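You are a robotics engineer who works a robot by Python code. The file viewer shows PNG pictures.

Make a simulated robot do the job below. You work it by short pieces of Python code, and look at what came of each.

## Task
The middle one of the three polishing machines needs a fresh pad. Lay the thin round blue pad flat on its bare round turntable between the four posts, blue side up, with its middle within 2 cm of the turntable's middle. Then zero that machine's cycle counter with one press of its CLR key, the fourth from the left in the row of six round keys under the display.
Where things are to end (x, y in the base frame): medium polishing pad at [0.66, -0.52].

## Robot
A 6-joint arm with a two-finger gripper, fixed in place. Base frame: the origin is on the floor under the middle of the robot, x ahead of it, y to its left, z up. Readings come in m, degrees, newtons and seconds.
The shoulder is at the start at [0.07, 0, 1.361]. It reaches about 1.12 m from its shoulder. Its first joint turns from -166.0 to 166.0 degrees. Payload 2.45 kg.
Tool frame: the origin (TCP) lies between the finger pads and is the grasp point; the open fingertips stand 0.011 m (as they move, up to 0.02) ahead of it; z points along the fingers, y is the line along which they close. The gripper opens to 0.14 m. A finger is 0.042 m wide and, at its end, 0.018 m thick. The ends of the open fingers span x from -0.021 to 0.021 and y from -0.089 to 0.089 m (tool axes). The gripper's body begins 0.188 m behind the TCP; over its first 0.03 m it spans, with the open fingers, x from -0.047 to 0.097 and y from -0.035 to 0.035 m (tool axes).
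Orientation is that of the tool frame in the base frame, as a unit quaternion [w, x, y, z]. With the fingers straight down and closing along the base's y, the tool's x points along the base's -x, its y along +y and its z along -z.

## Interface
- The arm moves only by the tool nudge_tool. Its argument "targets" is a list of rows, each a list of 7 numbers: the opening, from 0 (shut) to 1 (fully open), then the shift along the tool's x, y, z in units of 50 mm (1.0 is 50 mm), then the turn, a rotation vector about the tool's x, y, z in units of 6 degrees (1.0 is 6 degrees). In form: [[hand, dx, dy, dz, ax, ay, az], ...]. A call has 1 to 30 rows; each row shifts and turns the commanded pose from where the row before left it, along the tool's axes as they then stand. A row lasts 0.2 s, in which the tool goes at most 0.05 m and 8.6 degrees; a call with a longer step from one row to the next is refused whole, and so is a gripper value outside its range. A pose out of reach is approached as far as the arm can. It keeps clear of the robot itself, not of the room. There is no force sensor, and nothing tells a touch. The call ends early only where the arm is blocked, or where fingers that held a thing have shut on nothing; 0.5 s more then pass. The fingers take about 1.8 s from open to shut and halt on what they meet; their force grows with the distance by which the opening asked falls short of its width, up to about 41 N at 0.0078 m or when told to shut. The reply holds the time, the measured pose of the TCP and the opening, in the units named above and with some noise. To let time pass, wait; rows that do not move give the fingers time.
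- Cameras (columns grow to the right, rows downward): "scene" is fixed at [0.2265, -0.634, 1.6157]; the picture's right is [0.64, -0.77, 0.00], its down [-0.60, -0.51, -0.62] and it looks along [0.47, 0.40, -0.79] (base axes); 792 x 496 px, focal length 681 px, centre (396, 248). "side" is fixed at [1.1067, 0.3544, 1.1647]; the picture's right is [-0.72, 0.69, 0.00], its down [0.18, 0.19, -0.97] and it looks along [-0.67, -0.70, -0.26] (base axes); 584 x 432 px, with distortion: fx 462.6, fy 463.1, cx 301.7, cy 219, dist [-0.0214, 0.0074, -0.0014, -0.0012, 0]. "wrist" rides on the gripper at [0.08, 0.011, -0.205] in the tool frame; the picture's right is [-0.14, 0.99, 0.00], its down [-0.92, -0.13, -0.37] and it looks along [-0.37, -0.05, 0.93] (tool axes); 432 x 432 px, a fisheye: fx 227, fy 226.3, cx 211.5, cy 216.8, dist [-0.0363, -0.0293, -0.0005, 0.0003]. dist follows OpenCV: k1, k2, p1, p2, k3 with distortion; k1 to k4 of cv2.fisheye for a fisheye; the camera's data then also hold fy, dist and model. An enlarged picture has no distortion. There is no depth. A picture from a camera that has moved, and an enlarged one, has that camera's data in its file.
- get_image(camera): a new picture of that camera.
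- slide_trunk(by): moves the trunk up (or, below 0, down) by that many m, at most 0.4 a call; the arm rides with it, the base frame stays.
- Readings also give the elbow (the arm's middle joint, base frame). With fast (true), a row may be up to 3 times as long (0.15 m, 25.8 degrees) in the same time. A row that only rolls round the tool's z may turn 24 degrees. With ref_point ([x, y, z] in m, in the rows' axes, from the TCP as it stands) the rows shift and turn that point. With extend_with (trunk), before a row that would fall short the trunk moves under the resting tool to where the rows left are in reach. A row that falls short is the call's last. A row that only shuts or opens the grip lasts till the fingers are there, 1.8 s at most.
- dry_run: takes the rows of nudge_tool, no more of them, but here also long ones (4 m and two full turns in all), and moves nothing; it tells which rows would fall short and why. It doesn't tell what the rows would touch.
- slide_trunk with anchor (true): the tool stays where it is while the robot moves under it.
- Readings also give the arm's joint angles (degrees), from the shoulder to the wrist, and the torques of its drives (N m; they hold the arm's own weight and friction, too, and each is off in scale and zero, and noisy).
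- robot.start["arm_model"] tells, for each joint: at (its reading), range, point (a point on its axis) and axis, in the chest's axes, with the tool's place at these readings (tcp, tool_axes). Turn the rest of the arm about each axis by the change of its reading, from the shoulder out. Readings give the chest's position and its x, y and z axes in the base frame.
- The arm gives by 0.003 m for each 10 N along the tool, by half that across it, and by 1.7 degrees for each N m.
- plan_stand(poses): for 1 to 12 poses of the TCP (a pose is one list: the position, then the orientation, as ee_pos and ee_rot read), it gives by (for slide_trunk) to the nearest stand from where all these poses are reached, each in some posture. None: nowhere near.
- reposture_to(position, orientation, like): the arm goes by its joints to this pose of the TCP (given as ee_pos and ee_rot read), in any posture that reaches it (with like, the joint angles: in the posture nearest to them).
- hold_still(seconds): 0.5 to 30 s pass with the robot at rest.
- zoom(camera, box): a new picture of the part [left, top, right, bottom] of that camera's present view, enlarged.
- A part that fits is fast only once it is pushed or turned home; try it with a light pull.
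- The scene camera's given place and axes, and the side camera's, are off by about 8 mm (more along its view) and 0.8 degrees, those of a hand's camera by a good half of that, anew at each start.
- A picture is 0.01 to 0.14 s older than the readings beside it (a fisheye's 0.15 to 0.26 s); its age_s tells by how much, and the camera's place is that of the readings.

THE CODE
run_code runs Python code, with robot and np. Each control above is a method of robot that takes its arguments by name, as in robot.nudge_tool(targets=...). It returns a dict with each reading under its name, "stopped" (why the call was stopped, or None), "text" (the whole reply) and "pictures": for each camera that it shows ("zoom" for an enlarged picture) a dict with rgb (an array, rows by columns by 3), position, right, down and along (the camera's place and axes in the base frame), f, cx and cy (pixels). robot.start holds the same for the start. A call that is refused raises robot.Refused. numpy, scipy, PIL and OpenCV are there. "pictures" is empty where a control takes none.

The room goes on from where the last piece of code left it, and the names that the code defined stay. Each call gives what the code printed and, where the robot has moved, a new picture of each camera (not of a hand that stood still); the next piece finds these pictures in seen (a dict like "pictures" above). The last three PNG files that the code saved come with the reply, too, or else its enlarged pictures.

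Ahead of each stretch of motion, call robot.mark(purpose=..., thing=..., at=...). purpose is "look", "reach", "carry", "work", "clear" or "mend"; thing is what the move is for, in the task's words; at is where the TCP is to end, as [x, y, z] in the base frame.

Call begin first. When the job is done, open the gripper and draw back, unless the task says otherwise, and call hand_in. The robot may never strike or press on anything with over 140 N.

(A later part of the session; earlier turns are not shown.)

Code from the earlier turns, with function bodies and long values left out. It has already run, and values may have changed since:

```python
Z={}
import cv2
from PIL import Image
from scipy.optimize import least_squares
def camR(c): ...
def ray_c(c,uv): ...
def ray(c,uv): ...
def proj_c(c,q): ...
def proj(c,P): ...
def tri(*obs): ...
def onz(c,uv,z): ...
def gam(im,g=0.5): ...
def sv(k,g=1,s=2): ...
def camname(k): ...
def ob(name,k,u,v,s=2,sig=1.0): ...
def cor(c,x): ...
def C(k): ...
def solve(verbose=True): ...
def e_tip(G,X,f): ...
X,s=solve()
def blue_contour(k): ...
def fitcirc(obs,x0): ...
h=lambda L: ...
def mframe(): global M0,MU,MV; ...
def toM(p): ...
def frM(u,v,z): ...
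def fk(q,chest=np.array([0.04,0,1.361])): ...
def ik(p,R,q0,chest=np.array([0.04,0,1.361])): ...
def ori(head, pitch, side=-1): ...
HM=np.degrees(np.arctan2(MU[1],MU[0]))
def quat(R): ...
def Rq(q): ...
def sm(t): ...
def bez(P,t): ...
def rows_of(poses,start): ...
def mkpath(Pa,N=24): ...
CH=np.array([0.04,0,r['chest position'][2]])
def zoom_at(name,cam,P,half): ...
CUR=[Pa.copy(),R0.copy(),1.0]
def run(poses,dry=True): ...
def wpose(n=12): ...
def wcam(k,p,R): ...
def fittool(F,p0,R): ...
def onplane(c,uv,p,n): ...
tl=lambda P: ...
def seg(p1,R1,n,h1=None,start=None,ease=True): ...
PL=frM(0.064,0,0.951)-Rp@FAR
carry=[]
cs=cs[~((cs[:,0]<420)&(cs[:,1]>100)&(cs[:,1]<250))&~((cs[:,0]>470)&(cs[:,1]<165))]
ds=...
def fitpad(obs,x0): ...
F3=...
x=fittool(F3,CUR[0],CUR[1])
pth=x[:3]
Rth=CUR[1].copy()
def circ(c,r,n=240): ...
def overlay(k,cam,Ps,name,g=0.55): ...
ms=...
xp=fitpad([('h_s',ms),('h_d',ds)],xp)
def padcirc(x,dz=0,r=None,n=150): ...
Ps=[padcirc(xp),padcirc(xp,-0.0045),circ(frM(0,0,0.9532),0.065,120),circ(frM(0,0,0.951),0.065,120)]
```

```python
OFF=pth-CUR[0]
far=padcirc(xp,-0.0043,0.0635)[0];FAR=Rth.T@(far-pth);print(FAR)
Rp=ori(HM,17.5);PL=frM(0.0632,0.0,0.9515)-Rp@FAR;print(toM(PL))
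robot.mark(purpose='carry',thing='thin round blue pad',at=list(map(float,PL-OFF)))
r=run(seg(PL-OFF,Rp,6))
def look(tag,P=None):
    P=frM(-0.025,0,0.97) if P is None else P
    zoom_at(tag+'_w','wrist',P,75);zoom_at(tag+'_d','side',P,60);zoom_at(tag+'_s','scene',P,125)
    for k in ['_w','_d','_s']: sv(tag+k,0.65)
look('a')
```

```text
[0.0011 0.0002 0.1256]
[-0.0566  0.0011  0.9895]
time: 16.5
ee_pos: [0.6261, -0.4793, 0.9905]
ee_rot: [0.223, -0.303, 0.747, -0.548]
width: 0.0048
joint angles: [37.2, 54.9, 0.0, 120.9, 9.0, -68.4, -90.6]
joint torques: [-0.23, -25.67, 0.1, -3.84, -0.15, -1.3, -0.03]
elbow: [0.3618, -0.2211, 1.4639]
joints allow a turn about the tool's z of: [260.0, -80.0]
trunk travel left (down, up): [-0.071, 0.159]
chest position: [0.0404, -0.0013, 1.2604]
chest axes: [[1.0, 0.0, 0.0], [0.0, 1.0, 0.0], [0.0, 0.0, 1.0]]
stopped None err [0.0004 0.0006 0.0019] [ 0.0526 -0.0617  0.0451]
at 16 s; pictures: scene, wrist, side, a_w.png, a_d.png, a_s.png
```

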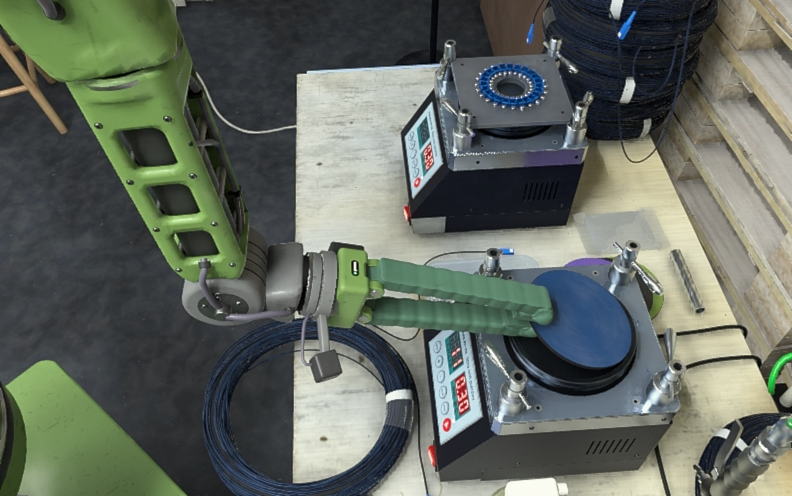

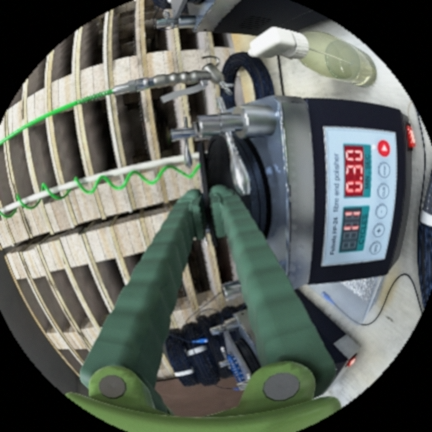

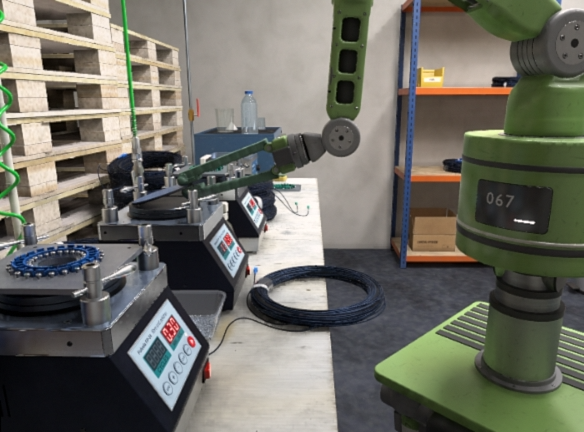

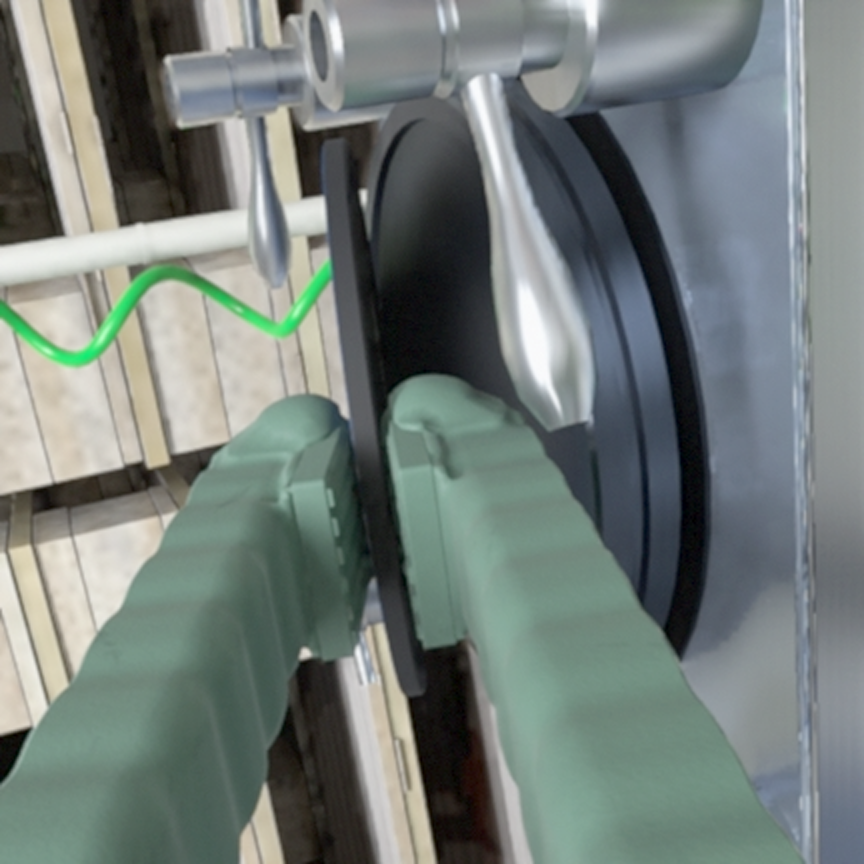

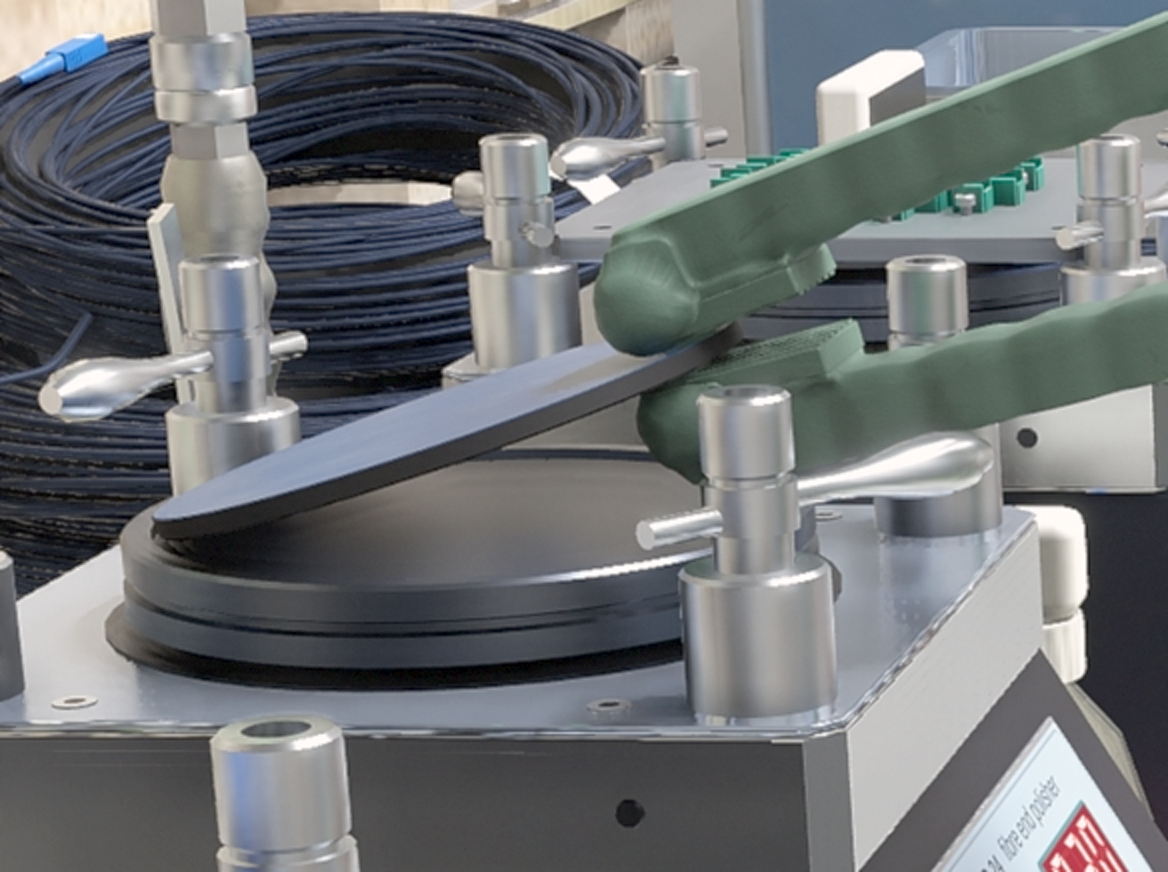

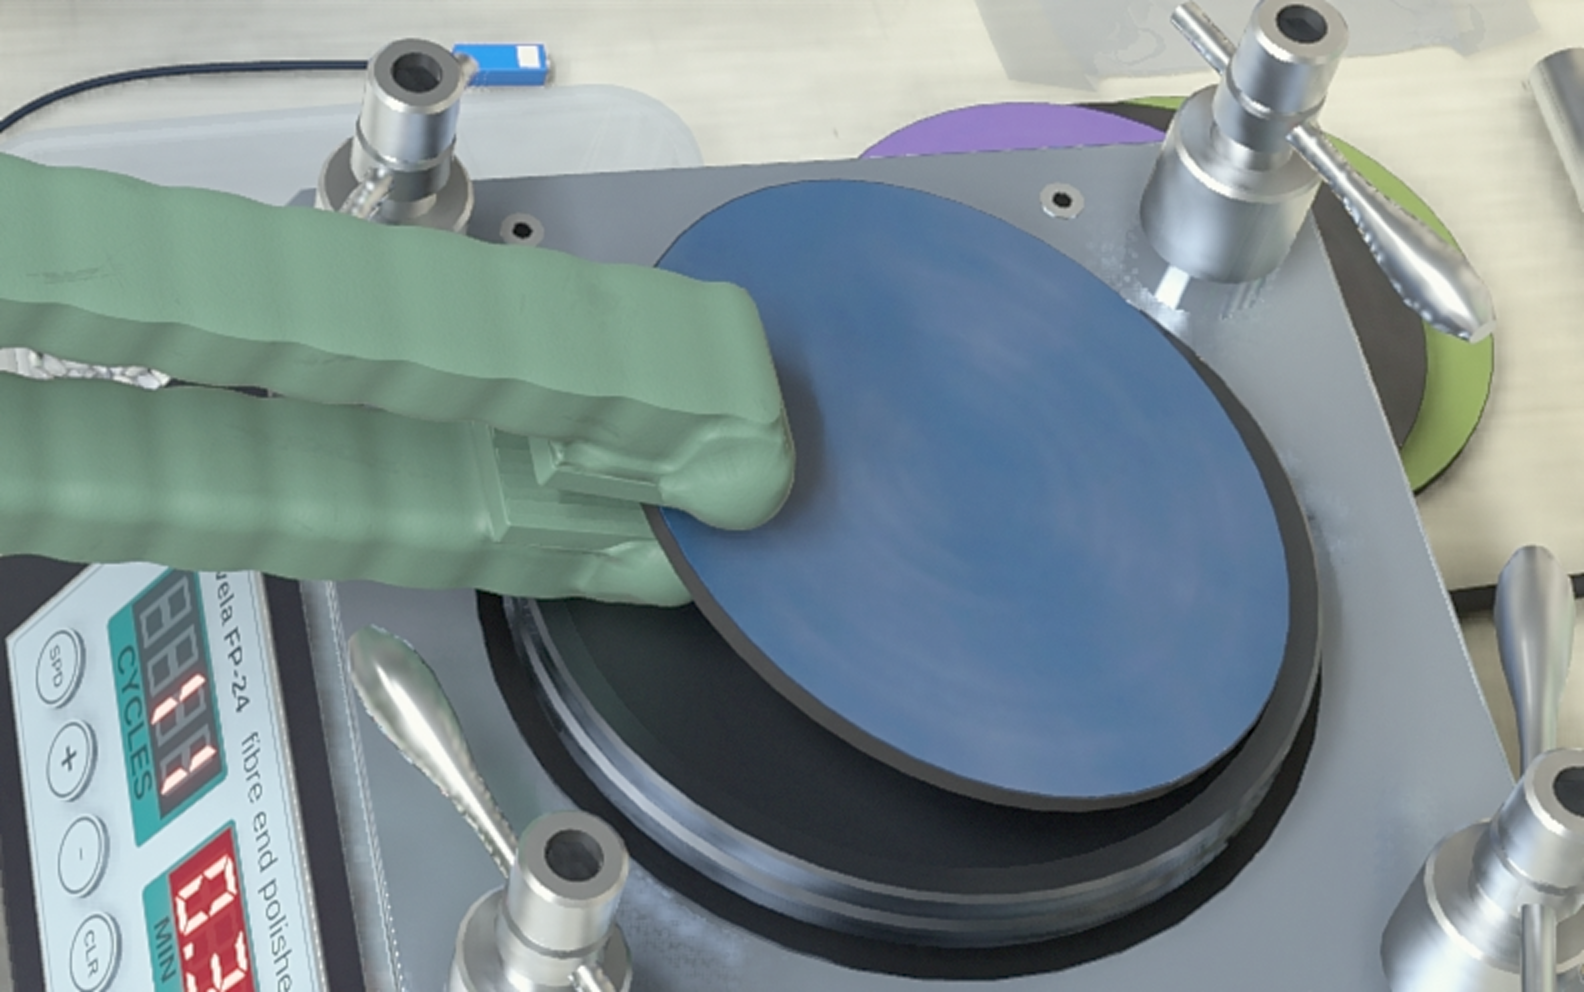

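```python
ms=h([(660,262),(710,215),(770,188),(840,180),(940,195),(1040,237),(1130,303),(1200,380),(1260,480),(1289,590),(1275,680),(1230,748),(1160,787),(1080,797),(980,783),(880,740),(780,667),(710,587)])
ds=h([(153,517),(175,519),(240,505),(340,475),(460,434),(560,398),(660,358),(210,479),(300,441),(400,405),(500,371),(590,345)])
xa=fitpad([('a_s',ms),('a_d',ds)],xp+[0,0,-0.026,0,0,0])
print('far bottom edge',toM(padcirc(xa,-0.0043,0.0635)[0]))
F4=[((1,1),'a_s',(507,527)),((1,-1),'a_s',(538,484)),((-1,1),'a_d',(819,349)),((1,1),'a_d',(855,318)),((-1,-1),'a_d',(799,294))]
x=fittool(F4,CUR[0],CUR[1]);print(toM(x[:3]))
x=fittool(F3[:5],pth-OFF,Rth);print(toM(x[:3]))
Ps=[padcirc(xa),padcirc(xa,-0.0043),circ(frM(0,0,0.9532),0.065,120),circ(frM(0,0,0.951),0.065,120)]
overlay('a_d',C('a_d'),Ps,'o2')
print('finger profile',(onplane(C('h_d'),h([(630,355),(645,388),(680,412),(705,428),(760,416),(900,390),(1100,345)]),pth-Rth[:,0]*0.013,Rth[:,0])-pth)@Rth)
```

```text
pad M [ 0.0041 -0.0005  0.9749] tilt [17.2531 -0.1213] r 0.0632267659846122 cost 4.819159856512114
far bottom edge [ 0.0635 -0.0005  0.952 ]
tool [ 4.391  -4.356  -0.7128] minus cmd [ 3.7653 -3.8761 -1.7014] corner [ 0.0168  0.0061 -5.6896] res [ 0.3 -1.3  0.2  1.  -0.1 -0.3  1.2  1.  -0.5 -0.5]
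[ 5.3471  0.0008 -0.7128]
tool [-4.4393  4.7395  3.0993] minus cmd [-5.0658  5.2196  2.0866] corner [0.0162 0.006  7.5428] res [ 1.3 -0.3 -0.9  0.1 -0.7 -1.4  1.7  2.  -0.4 -0.4]
[-7.3297  0.0017  3.0993]
finger profile [[-0.013   0.0089  0.0188]
 [-0.013   0.0163  0.0181]
 [-0.013   0.0231  0.0128]
 [-0.013   0.0278  0.0089]
 [-0.013   0.0285 -0.0031]
 [-0.013   0.0314 -0.0332]
 [-0.013   0.0338 -0.0765]]
at 16 s; pictures: o2.png
```

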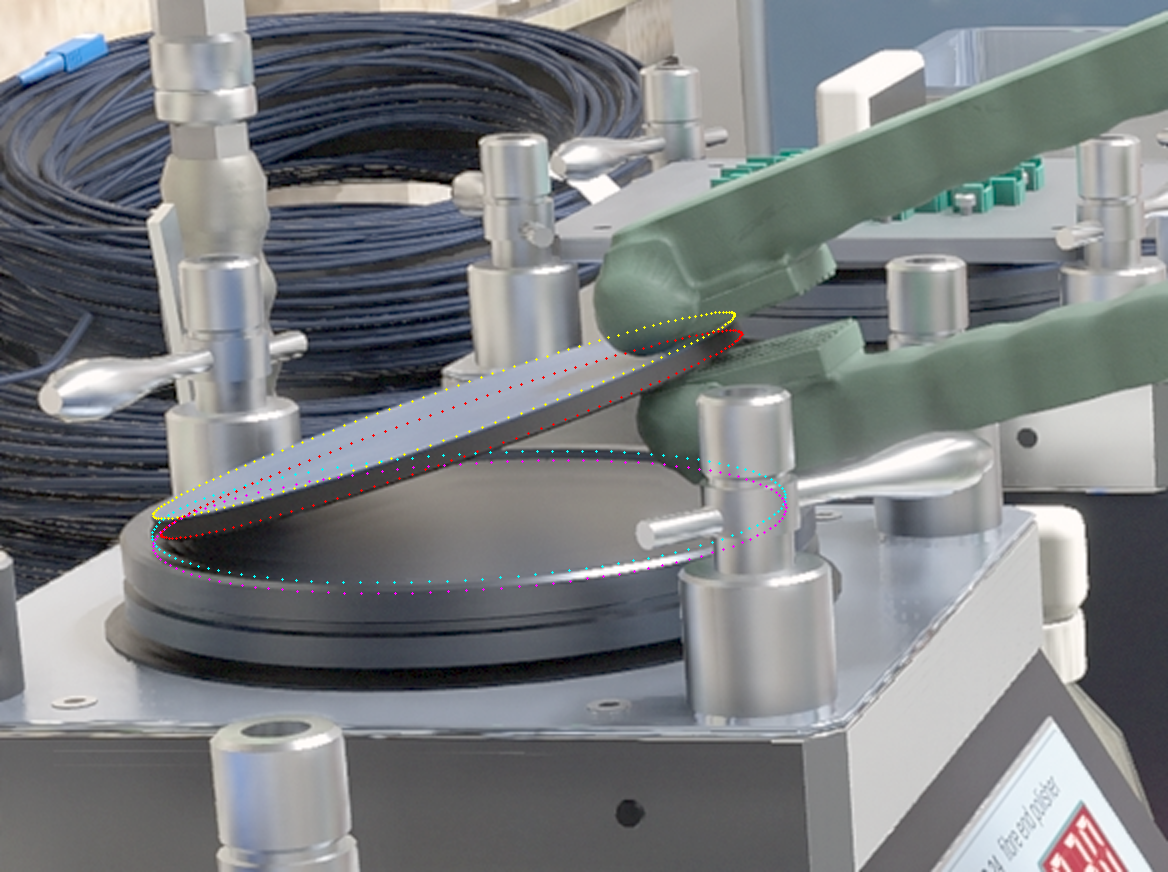

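```python
Bt=np.array([0,0.017,0.0098]);Kt=np.array([0,0.0325,0.0089])
p_now=CUR[0]+OFF;B0=toM(p_now+CUR[1]@Bt);K0=toM(p_now+CUR[1]@Kt);print(B0,K0)
ps=[(CUR[0].copy(),CUR[1].copy(),0.1)]
for pit,du in [(19.5,0.0004),(23.5,0.0014),(28,0.0028),(32,0.0047),(35,0.007),(36,0.010),(36,0.0135),(36,0.017),(36,0.0205),(36,0.024),(36,0.027),(36,0.029)]:
    R=ori(HM,pit);p=frM(B0[0]-du,B0[1],0)-R@Bt;p[2]=K0[2]-0.0003-(R@Kt)[2]
    ps.append((p-OFF,R,0.1))
robot.mark(purpose='clear',thing='thin round blue pad',at=list(map(float,ps[-1][0])))
r=run(ps)
look('b')
```

```text
[-0.0523  0.0011  0.9703] [-0.0578  0.0011  0.9558]
time: 19.8
ee_pos: [0.6099, -0.463, 0.9855]
ee_rot: [0.17, -0.334, 0.825, -0.423]
width: 0.014
joint angles: [37.5, 43.7, 0.0, 121.5, 10.8, -39.7, -93.5]
joint torques: [-0.42, -25.64, 0.02, -5.48, -0.15, -1.32, -0.07]
elbow: [0.3228, -0.1909, 1.5349]
joints allow a turn about the tool's z of: [260.0, -80.0]
trunk travel left (down, up): [-0.071, 0.159]
chest position: [0.0404, -0.0013, 1.2604]
chest axes: [[1.0, 0.0, 0.0], [0.0, 1.0, 0.0], [0.0, 0.0, 1.0]]
stopped None err [-0.      0.0006 -0.0006] [ 0.243   0.18   -0.0157]
at 20 s; pictures: scene, wrist, side, b_w.png, b_d.png, b_s.png
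```

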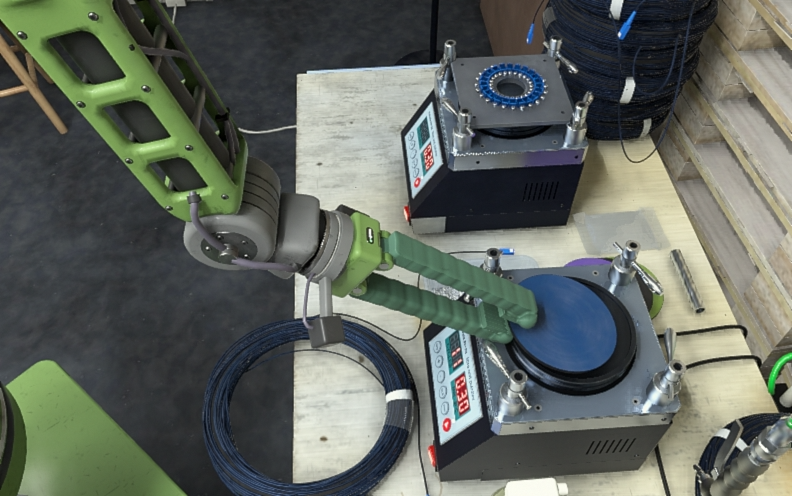

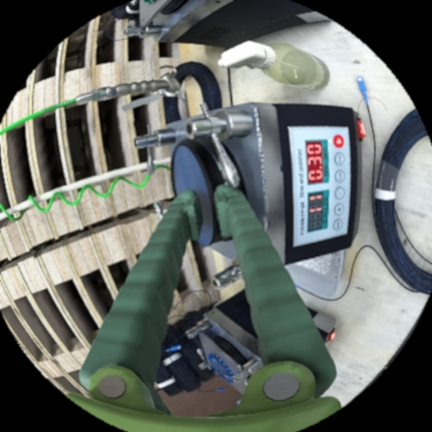

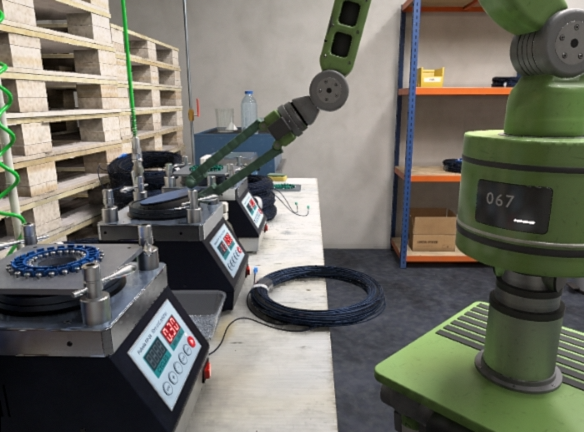

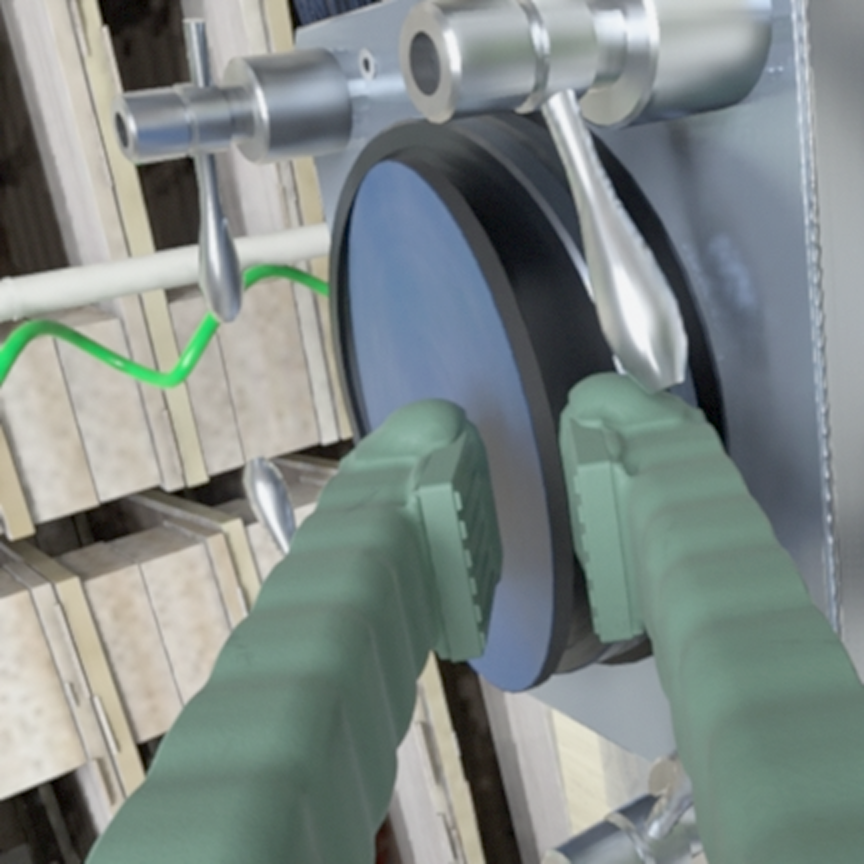

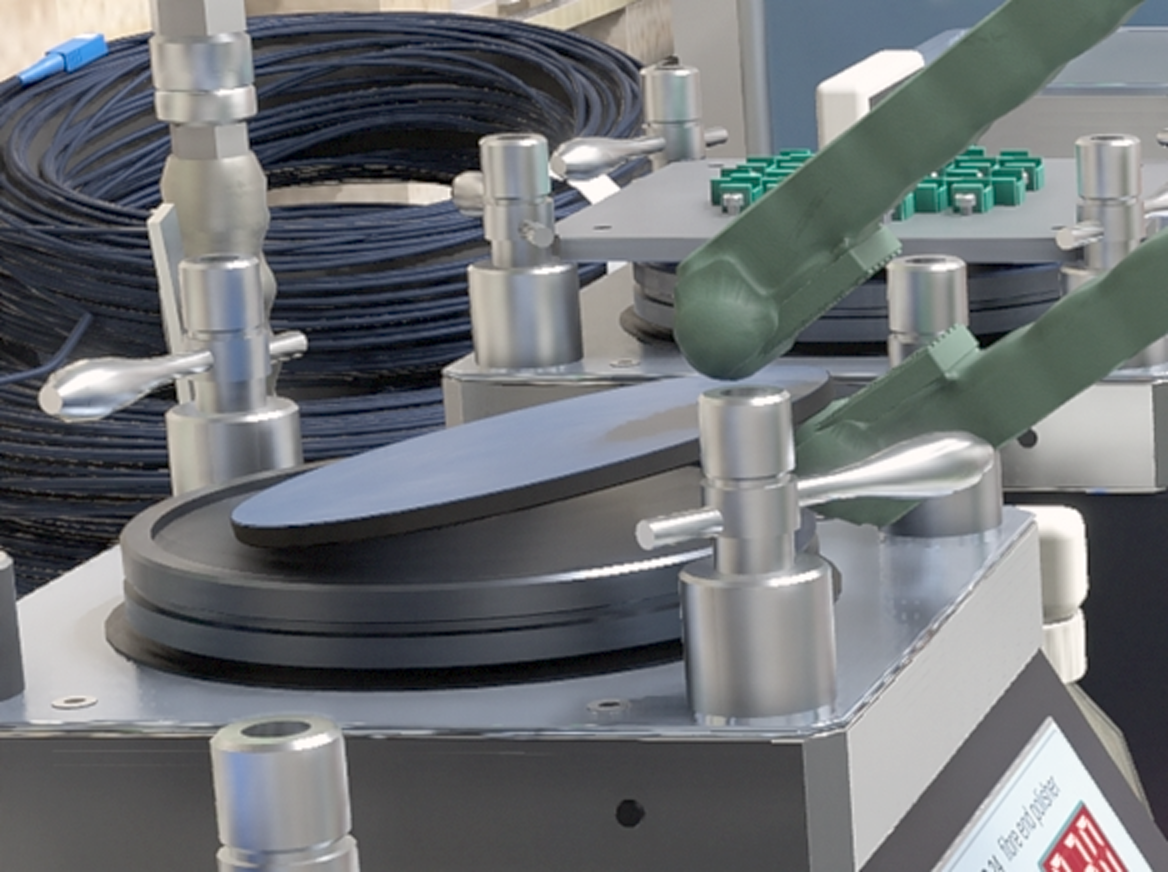

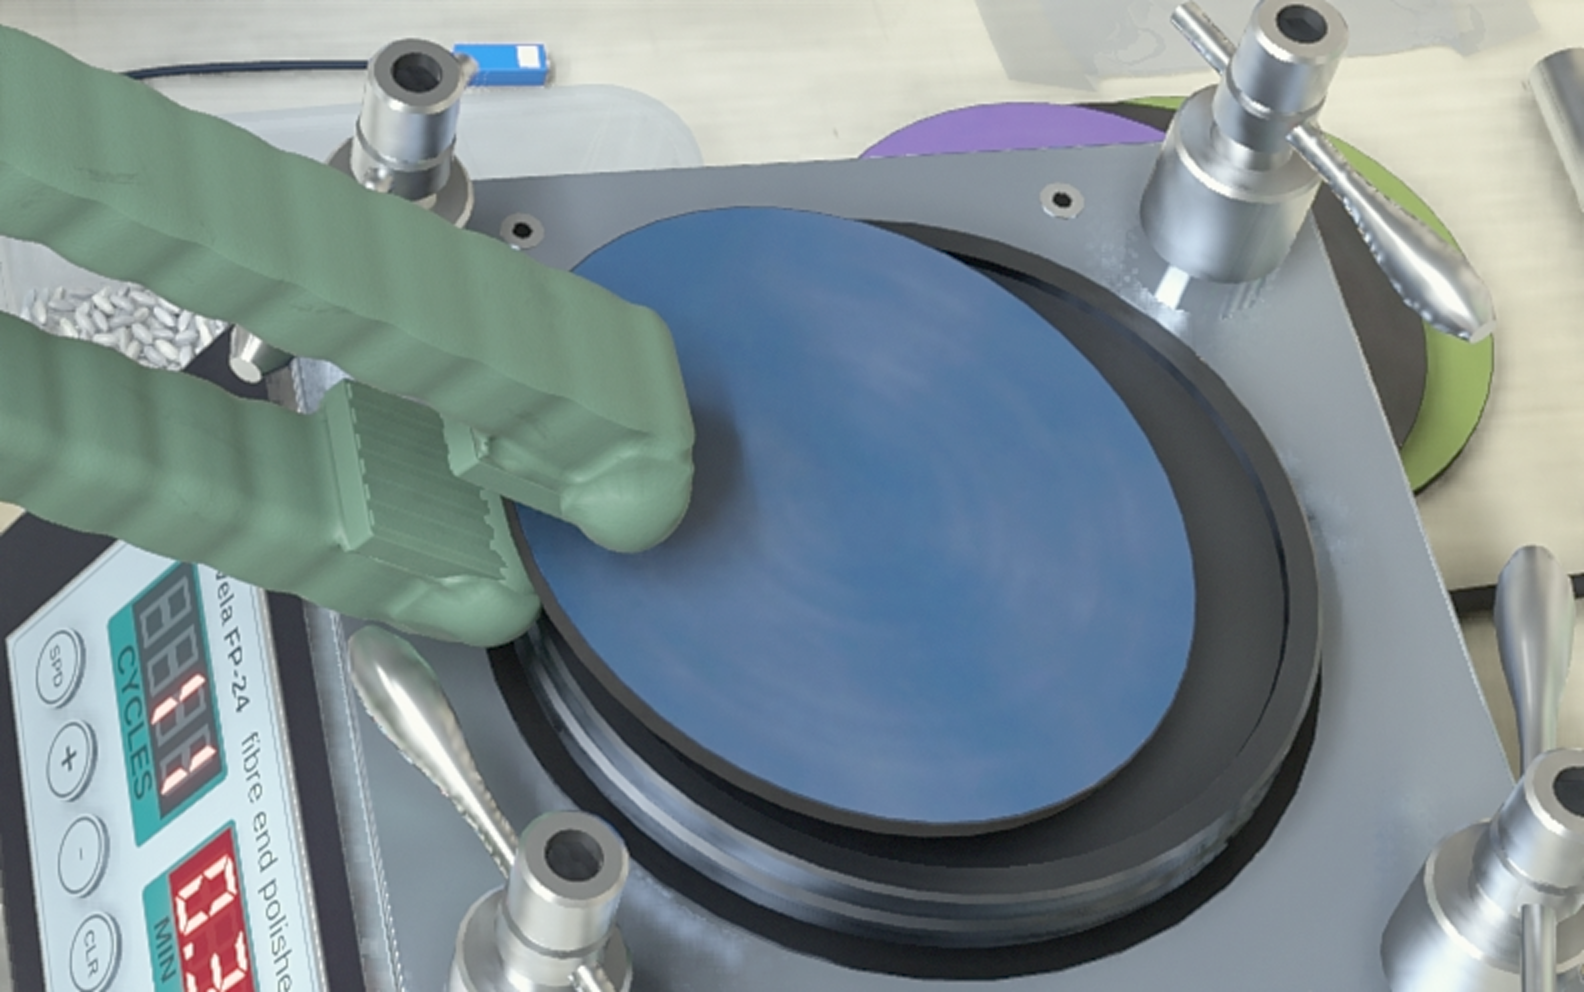

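```python
ms=h([(578,267),(630,232),(690,212),(760,207),(850,219),(950,255),(1050,323),(1130,410),(1180,510),(1194,600),(1178,690),(1125,764),(1050,807),(950,822),(850,808),(750,768),(650,694),(560,590)])
ds=h([(231,516),(255,526),(320,525),(400,512),(500,490),(600,465),(690,441),(270,487),(350,456),(450,426),(550,402),(650,382)])
xb=fitpad([('b_s',ms),('b_d',ds)],xa+[-0.018,0,-0.007,-0.1,0,0])
cb=padcirc(xb,-0.0043,0.0635,n=361)
print('far bottom edge',toM(cb[0]),'near',toM(cb[180]))
def fittool(F,p0,R,cz=-0.0238):
    def res(x):
        return np.concatenate([proj(wcam(k,x[:3],R) if k[-1]=='w' else C(k),x[:3]+R@(np.array([0.016,x[3],cz])*[sg[0],sg[1],1]))[0]-np.array(uv)/2 for sg,k,uv in F])
    s=least_squares(res,np.r_[p0,0.01],x_scale=0.01);print('tool M',toM(s.x[:3]),'minus cmd',s.x[:3]-p0,'b',s.x[3:],'res',s.fun.round(1));return s.x
x=fittool(F4,PL-OFF,Rp)
F5=[((1,1),'b_s',(371,535)),((-1,1),'b_s',(347,379)),((1,-1),'b_s',(463,479)),((-1,1),'b_d',(926,350)),((1,1),'b_d',(963,323)),((-1,-1),'b_d',(868,277))]
x=fittool(F5,CUR[0],CUR[1]);ptb=x[:3];Rtb=CUR[1].copy()
print('near edge in tool',Rtb.T@(cb[180]-ptb),'B',toM(ptb+Rtb@Bt),'K',toM(ptb+Rtb@Kt))
zoom_at('b2_d','side',frM(-0.06,0,0.965),49);zoom_at('b2_s','scene',frM(-0.08,0,0.965),66);zoom_at('b2_w','wrist',frM(-0.08,0,0.965),45)
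for k in ['b2_d','b2_s','b2_w']: sv(k,0.6)
```

```text
pad M [-0.0137 -0.0003  0.9686] tilt [11.3872 -0.1813] r 0.06319079557632785 cost 7.56725316672103
far bottom edge [ 0.0477 -0.0003  0.9519] near [-0.0768 -0.0003  0.977 ]
tool M [-0.0563  0.0001  0.9907] minus cmd [0.0007 0.0001 0.0021] b [0.006] res [ 0.6 -1.4  0.4  1.   0.4 -0.6  0.8  1.5  0.1 -0.5]
tool M [-0.0781 -0.0002  0.9855] minus cmd [ 0.0011 -0.0008 -0.0006] b [0.0102] res [ 2.1  0.6  0.1 -0.3 -2.6 -0.1  1.1  1.  -0.8  0.9 -0.9 -2. ]
near edge in tool [0.0002 0.0062 0.006 ] B [-0.0801 -0.0002  0.966 ] K [-0.09   -0.0002  0.954 ]
at 20 s; pictures: b2_d.png, b2_s.png, b2_w.png
```

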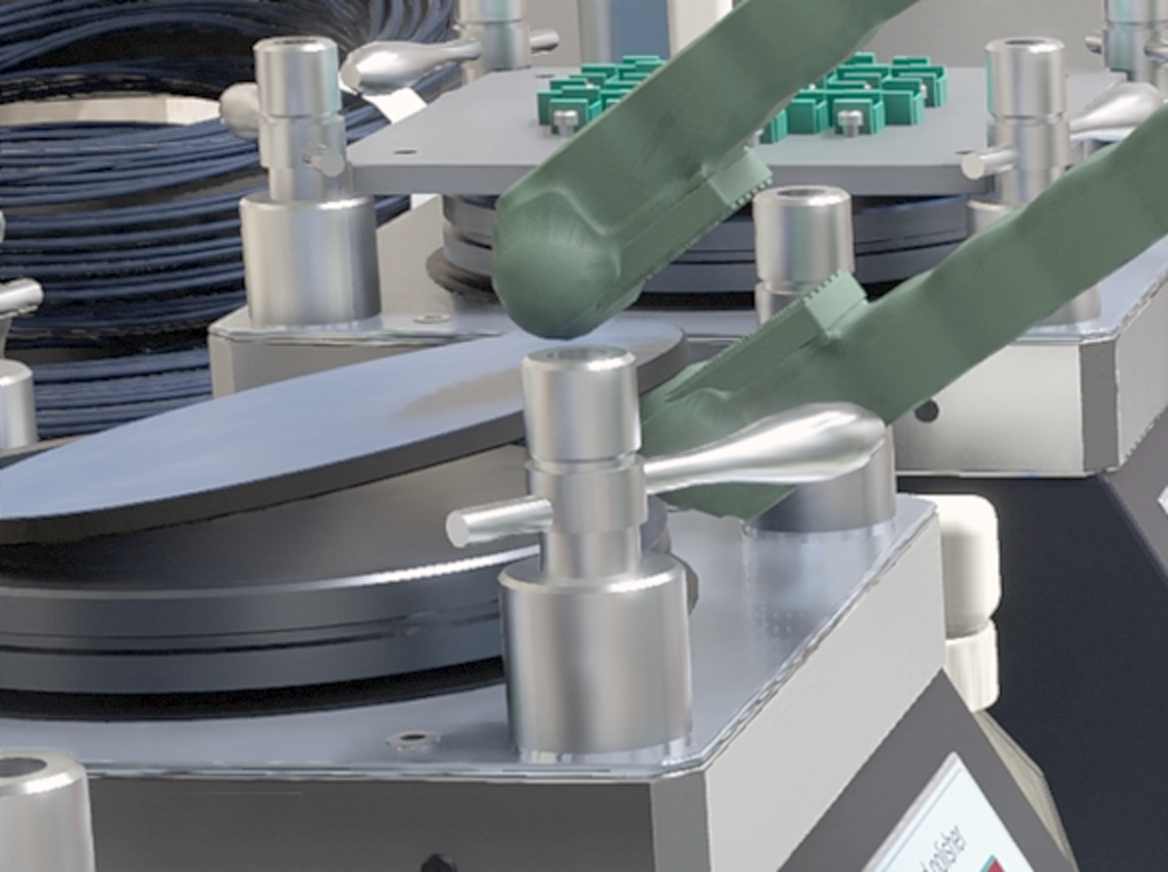

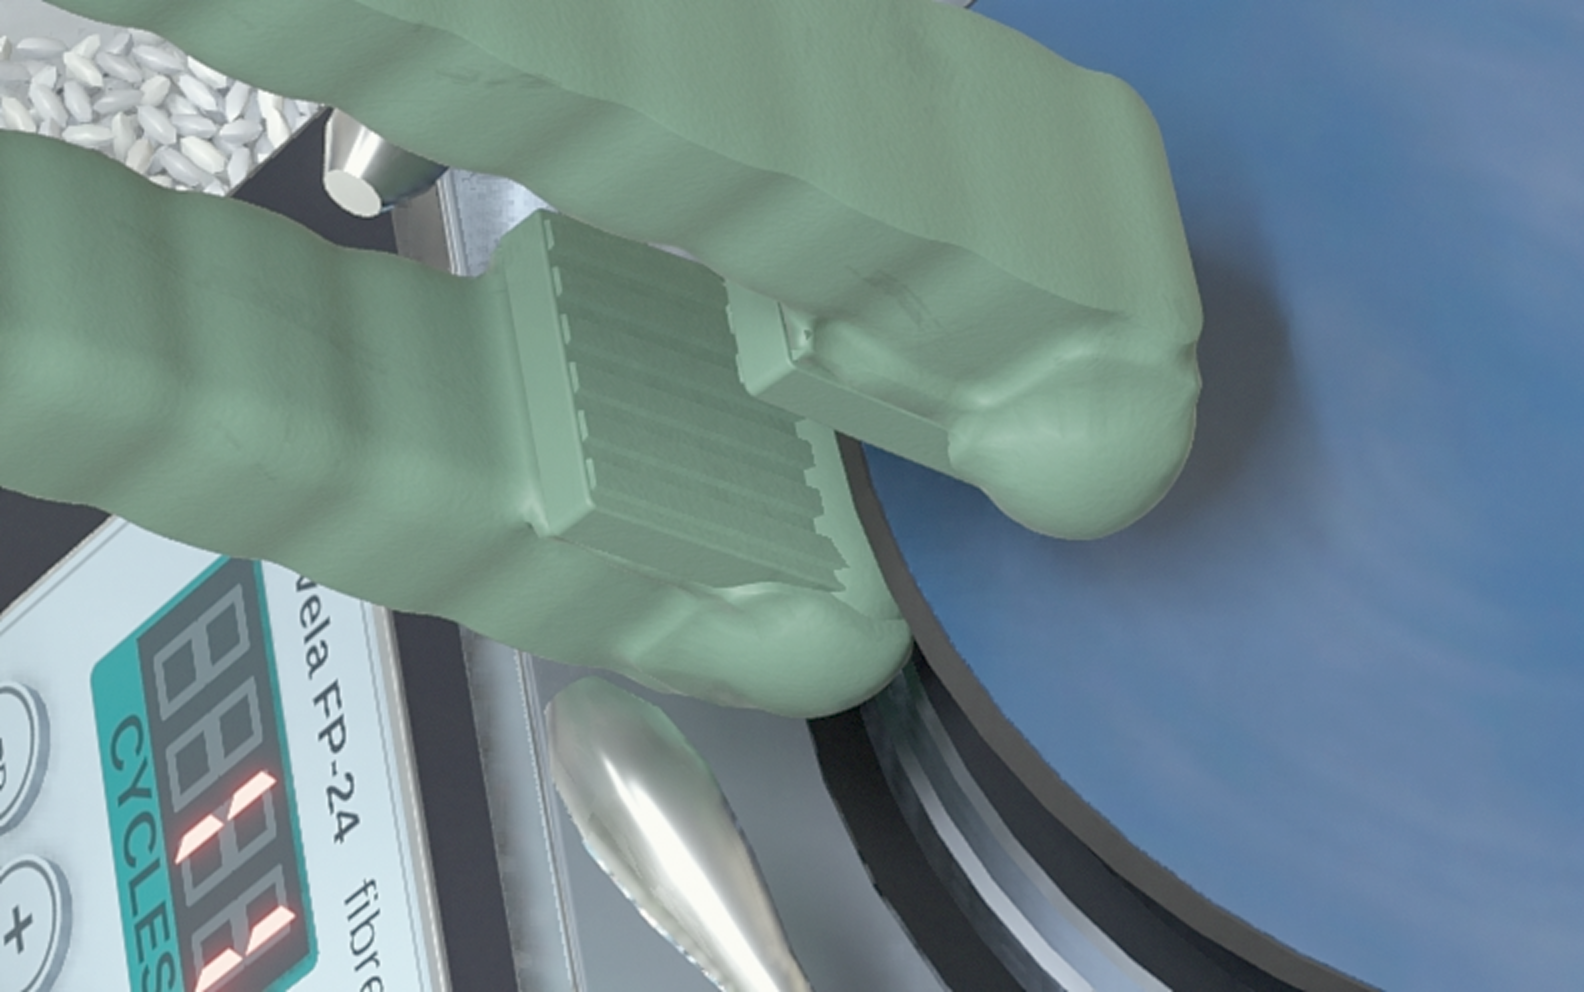

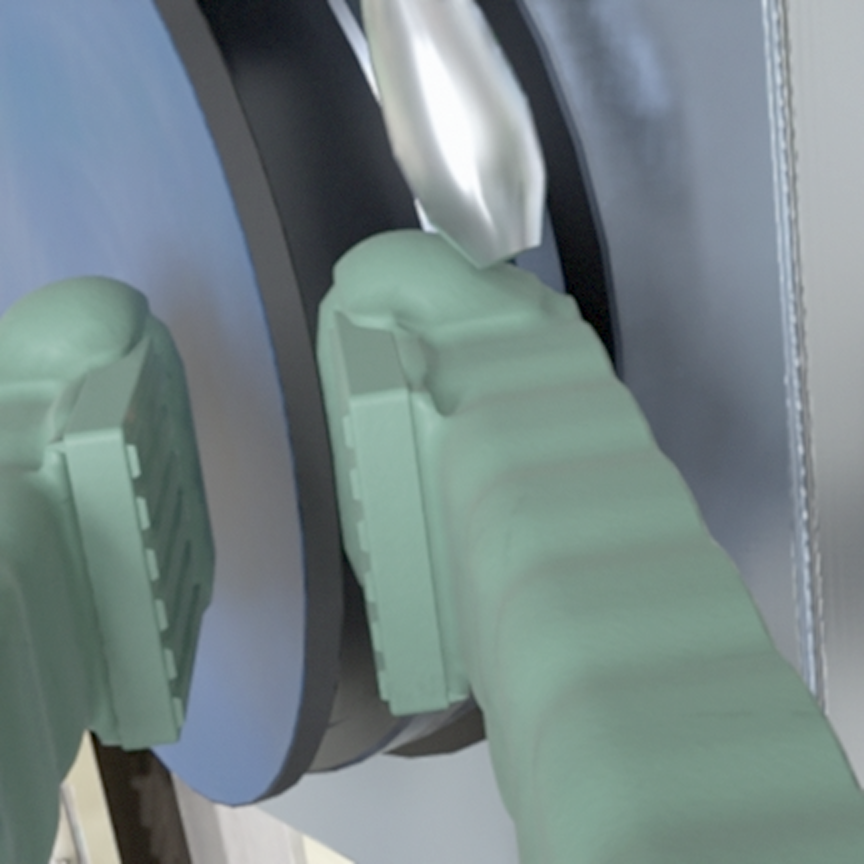

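```python
OFFb=ptb-CUR[0]
Et=Rtb.T@(cb[180]-ptb);E0=toM(cb[180]);E1=np.array([-0.0610,0.0,0.975])
ps=[]
n=9
for i in range(1,n+1):
    t=float(sm(i/n));to=float(sm((i-0.5)/4))
    R=ori(HM,36+24*t);E=E0+(E1-E0)*t
    ps.append((frM(*E)-R@(Et+[0,0.007*to,-0.0003*to])-OFFb,R,0.2))
print('B',[toM(p+OFFb+R@(Bt+[0,0.007,0])).round(4) for p,R,_ in ps[3:]])
robot.mark(purpose='mend',thing='thin round blue pad',at=list(map(float,ps[-1][0])))
q,e=ik(ps[-1][0],ps[-1][1],np.array(r['joint angles']),CH);print(q)
print(robot.dry_run(targets=rows_of(ps,CUR[:2]))['text'])
```

```text
B [array([-0.0754, -0.    ,  0.9655]), array([-0.0732,  0.    ,  0.9658]), array([-0.0714,  0.0001,  0.9659]), array([-0.0698,  0.0001,  0.966 ]), array([-0.0687,  0.0002,  0.966 ]), array([-0.0683,  0.0002,  0.9661])]
[ 39.4163  42.2495  -0.      99.6072 -21.2393   8.8941 -63.417 ]
every row is in reach
at 20 s; pictures: scene, wrist, side
```

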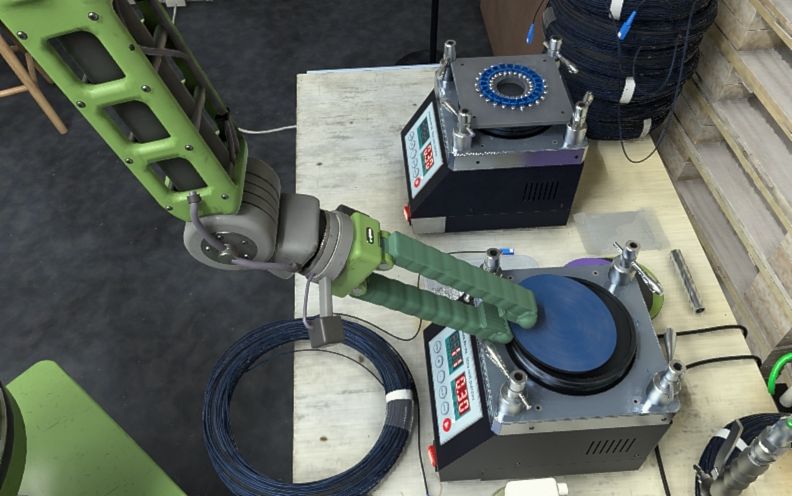

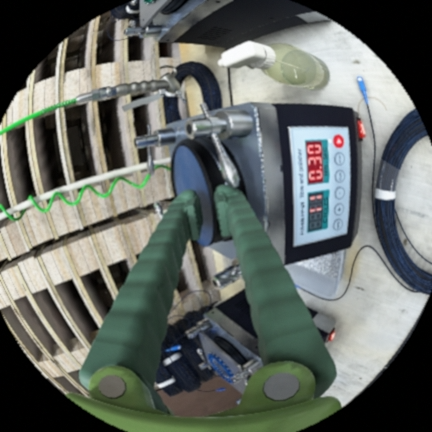

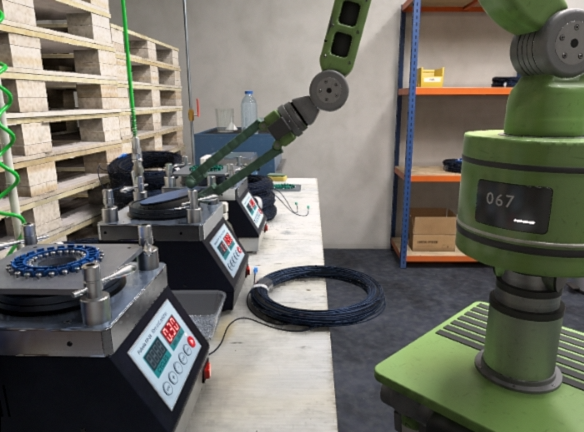

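```python
Ep=frM(*E1);HA=np.degrees(np.arctan2(Ep[1],Ep[0]-0.07));print(HA)
ps=[];n=8;q=np.array(r['joint angles'])
for i in range(1,n+1):
    t=float(sm(i/n));to=float(sm((i-0.5)/4))
    R=ori(HM+(HA-HM)*t,36+16.5*t);E=E0+(E1-E0)*t
    ps.append((frM(*E)-R@(Et+[0,0.0056*to,-0.0003*to])-OFFb,R,0.18))
    q,e=ik(ps[-1][0],R,q,CH);print(q.round(1),toM(ps[-1][0]+OFFb+R@(Bt+[0,0.0056,0])),toM(ps[-1][0]+OFFb+R@(Kt+[0,0.0056,0])))
if abs(q[4])<25 and q[5]<-3:
    robot.mark(purpose='mend',thing='thin round blue pad',at=list(map(float,ps[-1][0])))
    r=run(ps);look('c')
```

```text
-40.75369834506085
[ 37.9  43.3   0.  120.9  10.2 -37.7 -93.4] [-0.0828 -0.0002  0.9617] [-0.0928 -0.0002  0.9498]
[ 38.3  42.5   0.  119.6   9.5 -33.7 -93.7] [-0.0805 -0.0002  0.9628] [-0.0908 -0.0003  0.9513]
[ 38.9  41.8   0.  117.5   8.5 -28.2 -94. ] [-0.0771 -0.0002  0.9643] [-0.088  -0.0005  0.9532]
[ 39.5  41.2   0.  115.    7.2 -22.  -94.1] [-0.0737 -0.0002  0.9653] [-0.0852 -0.0007  0.9548]
[ 40.   41.    0.  112.3   5.7 -16.  -93.8] [-0.0712 -0.0003  0.9653] [-0.0831 -0.001   0.9555]
[ 40.4  41.    0.  109.8   3.9 -10.9 -92.9] [-0.0691 -0.0003  0.9652] [-0.0815 -0.0012  0.956 ]
[ 40.7  41.1   0.  107.9   1.5  -7.2 -91.3] [-0.0676 -0.0004  0.9652] [-0.0803 -0.0014  0.9563]
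[ 40.7  41.2   0.  107.1   0.1  -5.9 -90.1] [-0.0671 -0.0004  0.9652] [-0.0799 -0.0015  0.9565]
time: 21.8
ee_pos: [0.6263, -0.48, 0.9862]
ee_rot: [0.132, -0.395, 0.861, -0.293]
width: 0.0251
joint angles: [40.7, 41.2, 0.0, 107.2, 1.6, -6.0, -91.7]
joint torques: [-0.1, -26.87, 0.04, -7.42, -0.18, -1.1, -0.07]
elbow: [0.3008, -0.1986, 1.5486]
joints allow a turn about the tool's z of: [270.0, -90.0]
trunk travel left (down, up): [-0.071, 0.159]
chest position: [0.0405, -0.0015, 1.2604]
chest axes: [[1.0, 0.0, -0.0001], [0.0, 1.0, 0.0002], [0.0001, -0.0002, 1.0]]
stopped None err [-0.0002 -0.0005 -0.0011] [-0.0222  0.2129 -0.1143]
at 22 s; pictures: scene, wrist, side, c_w.png, c_d.png, c_s.png
```

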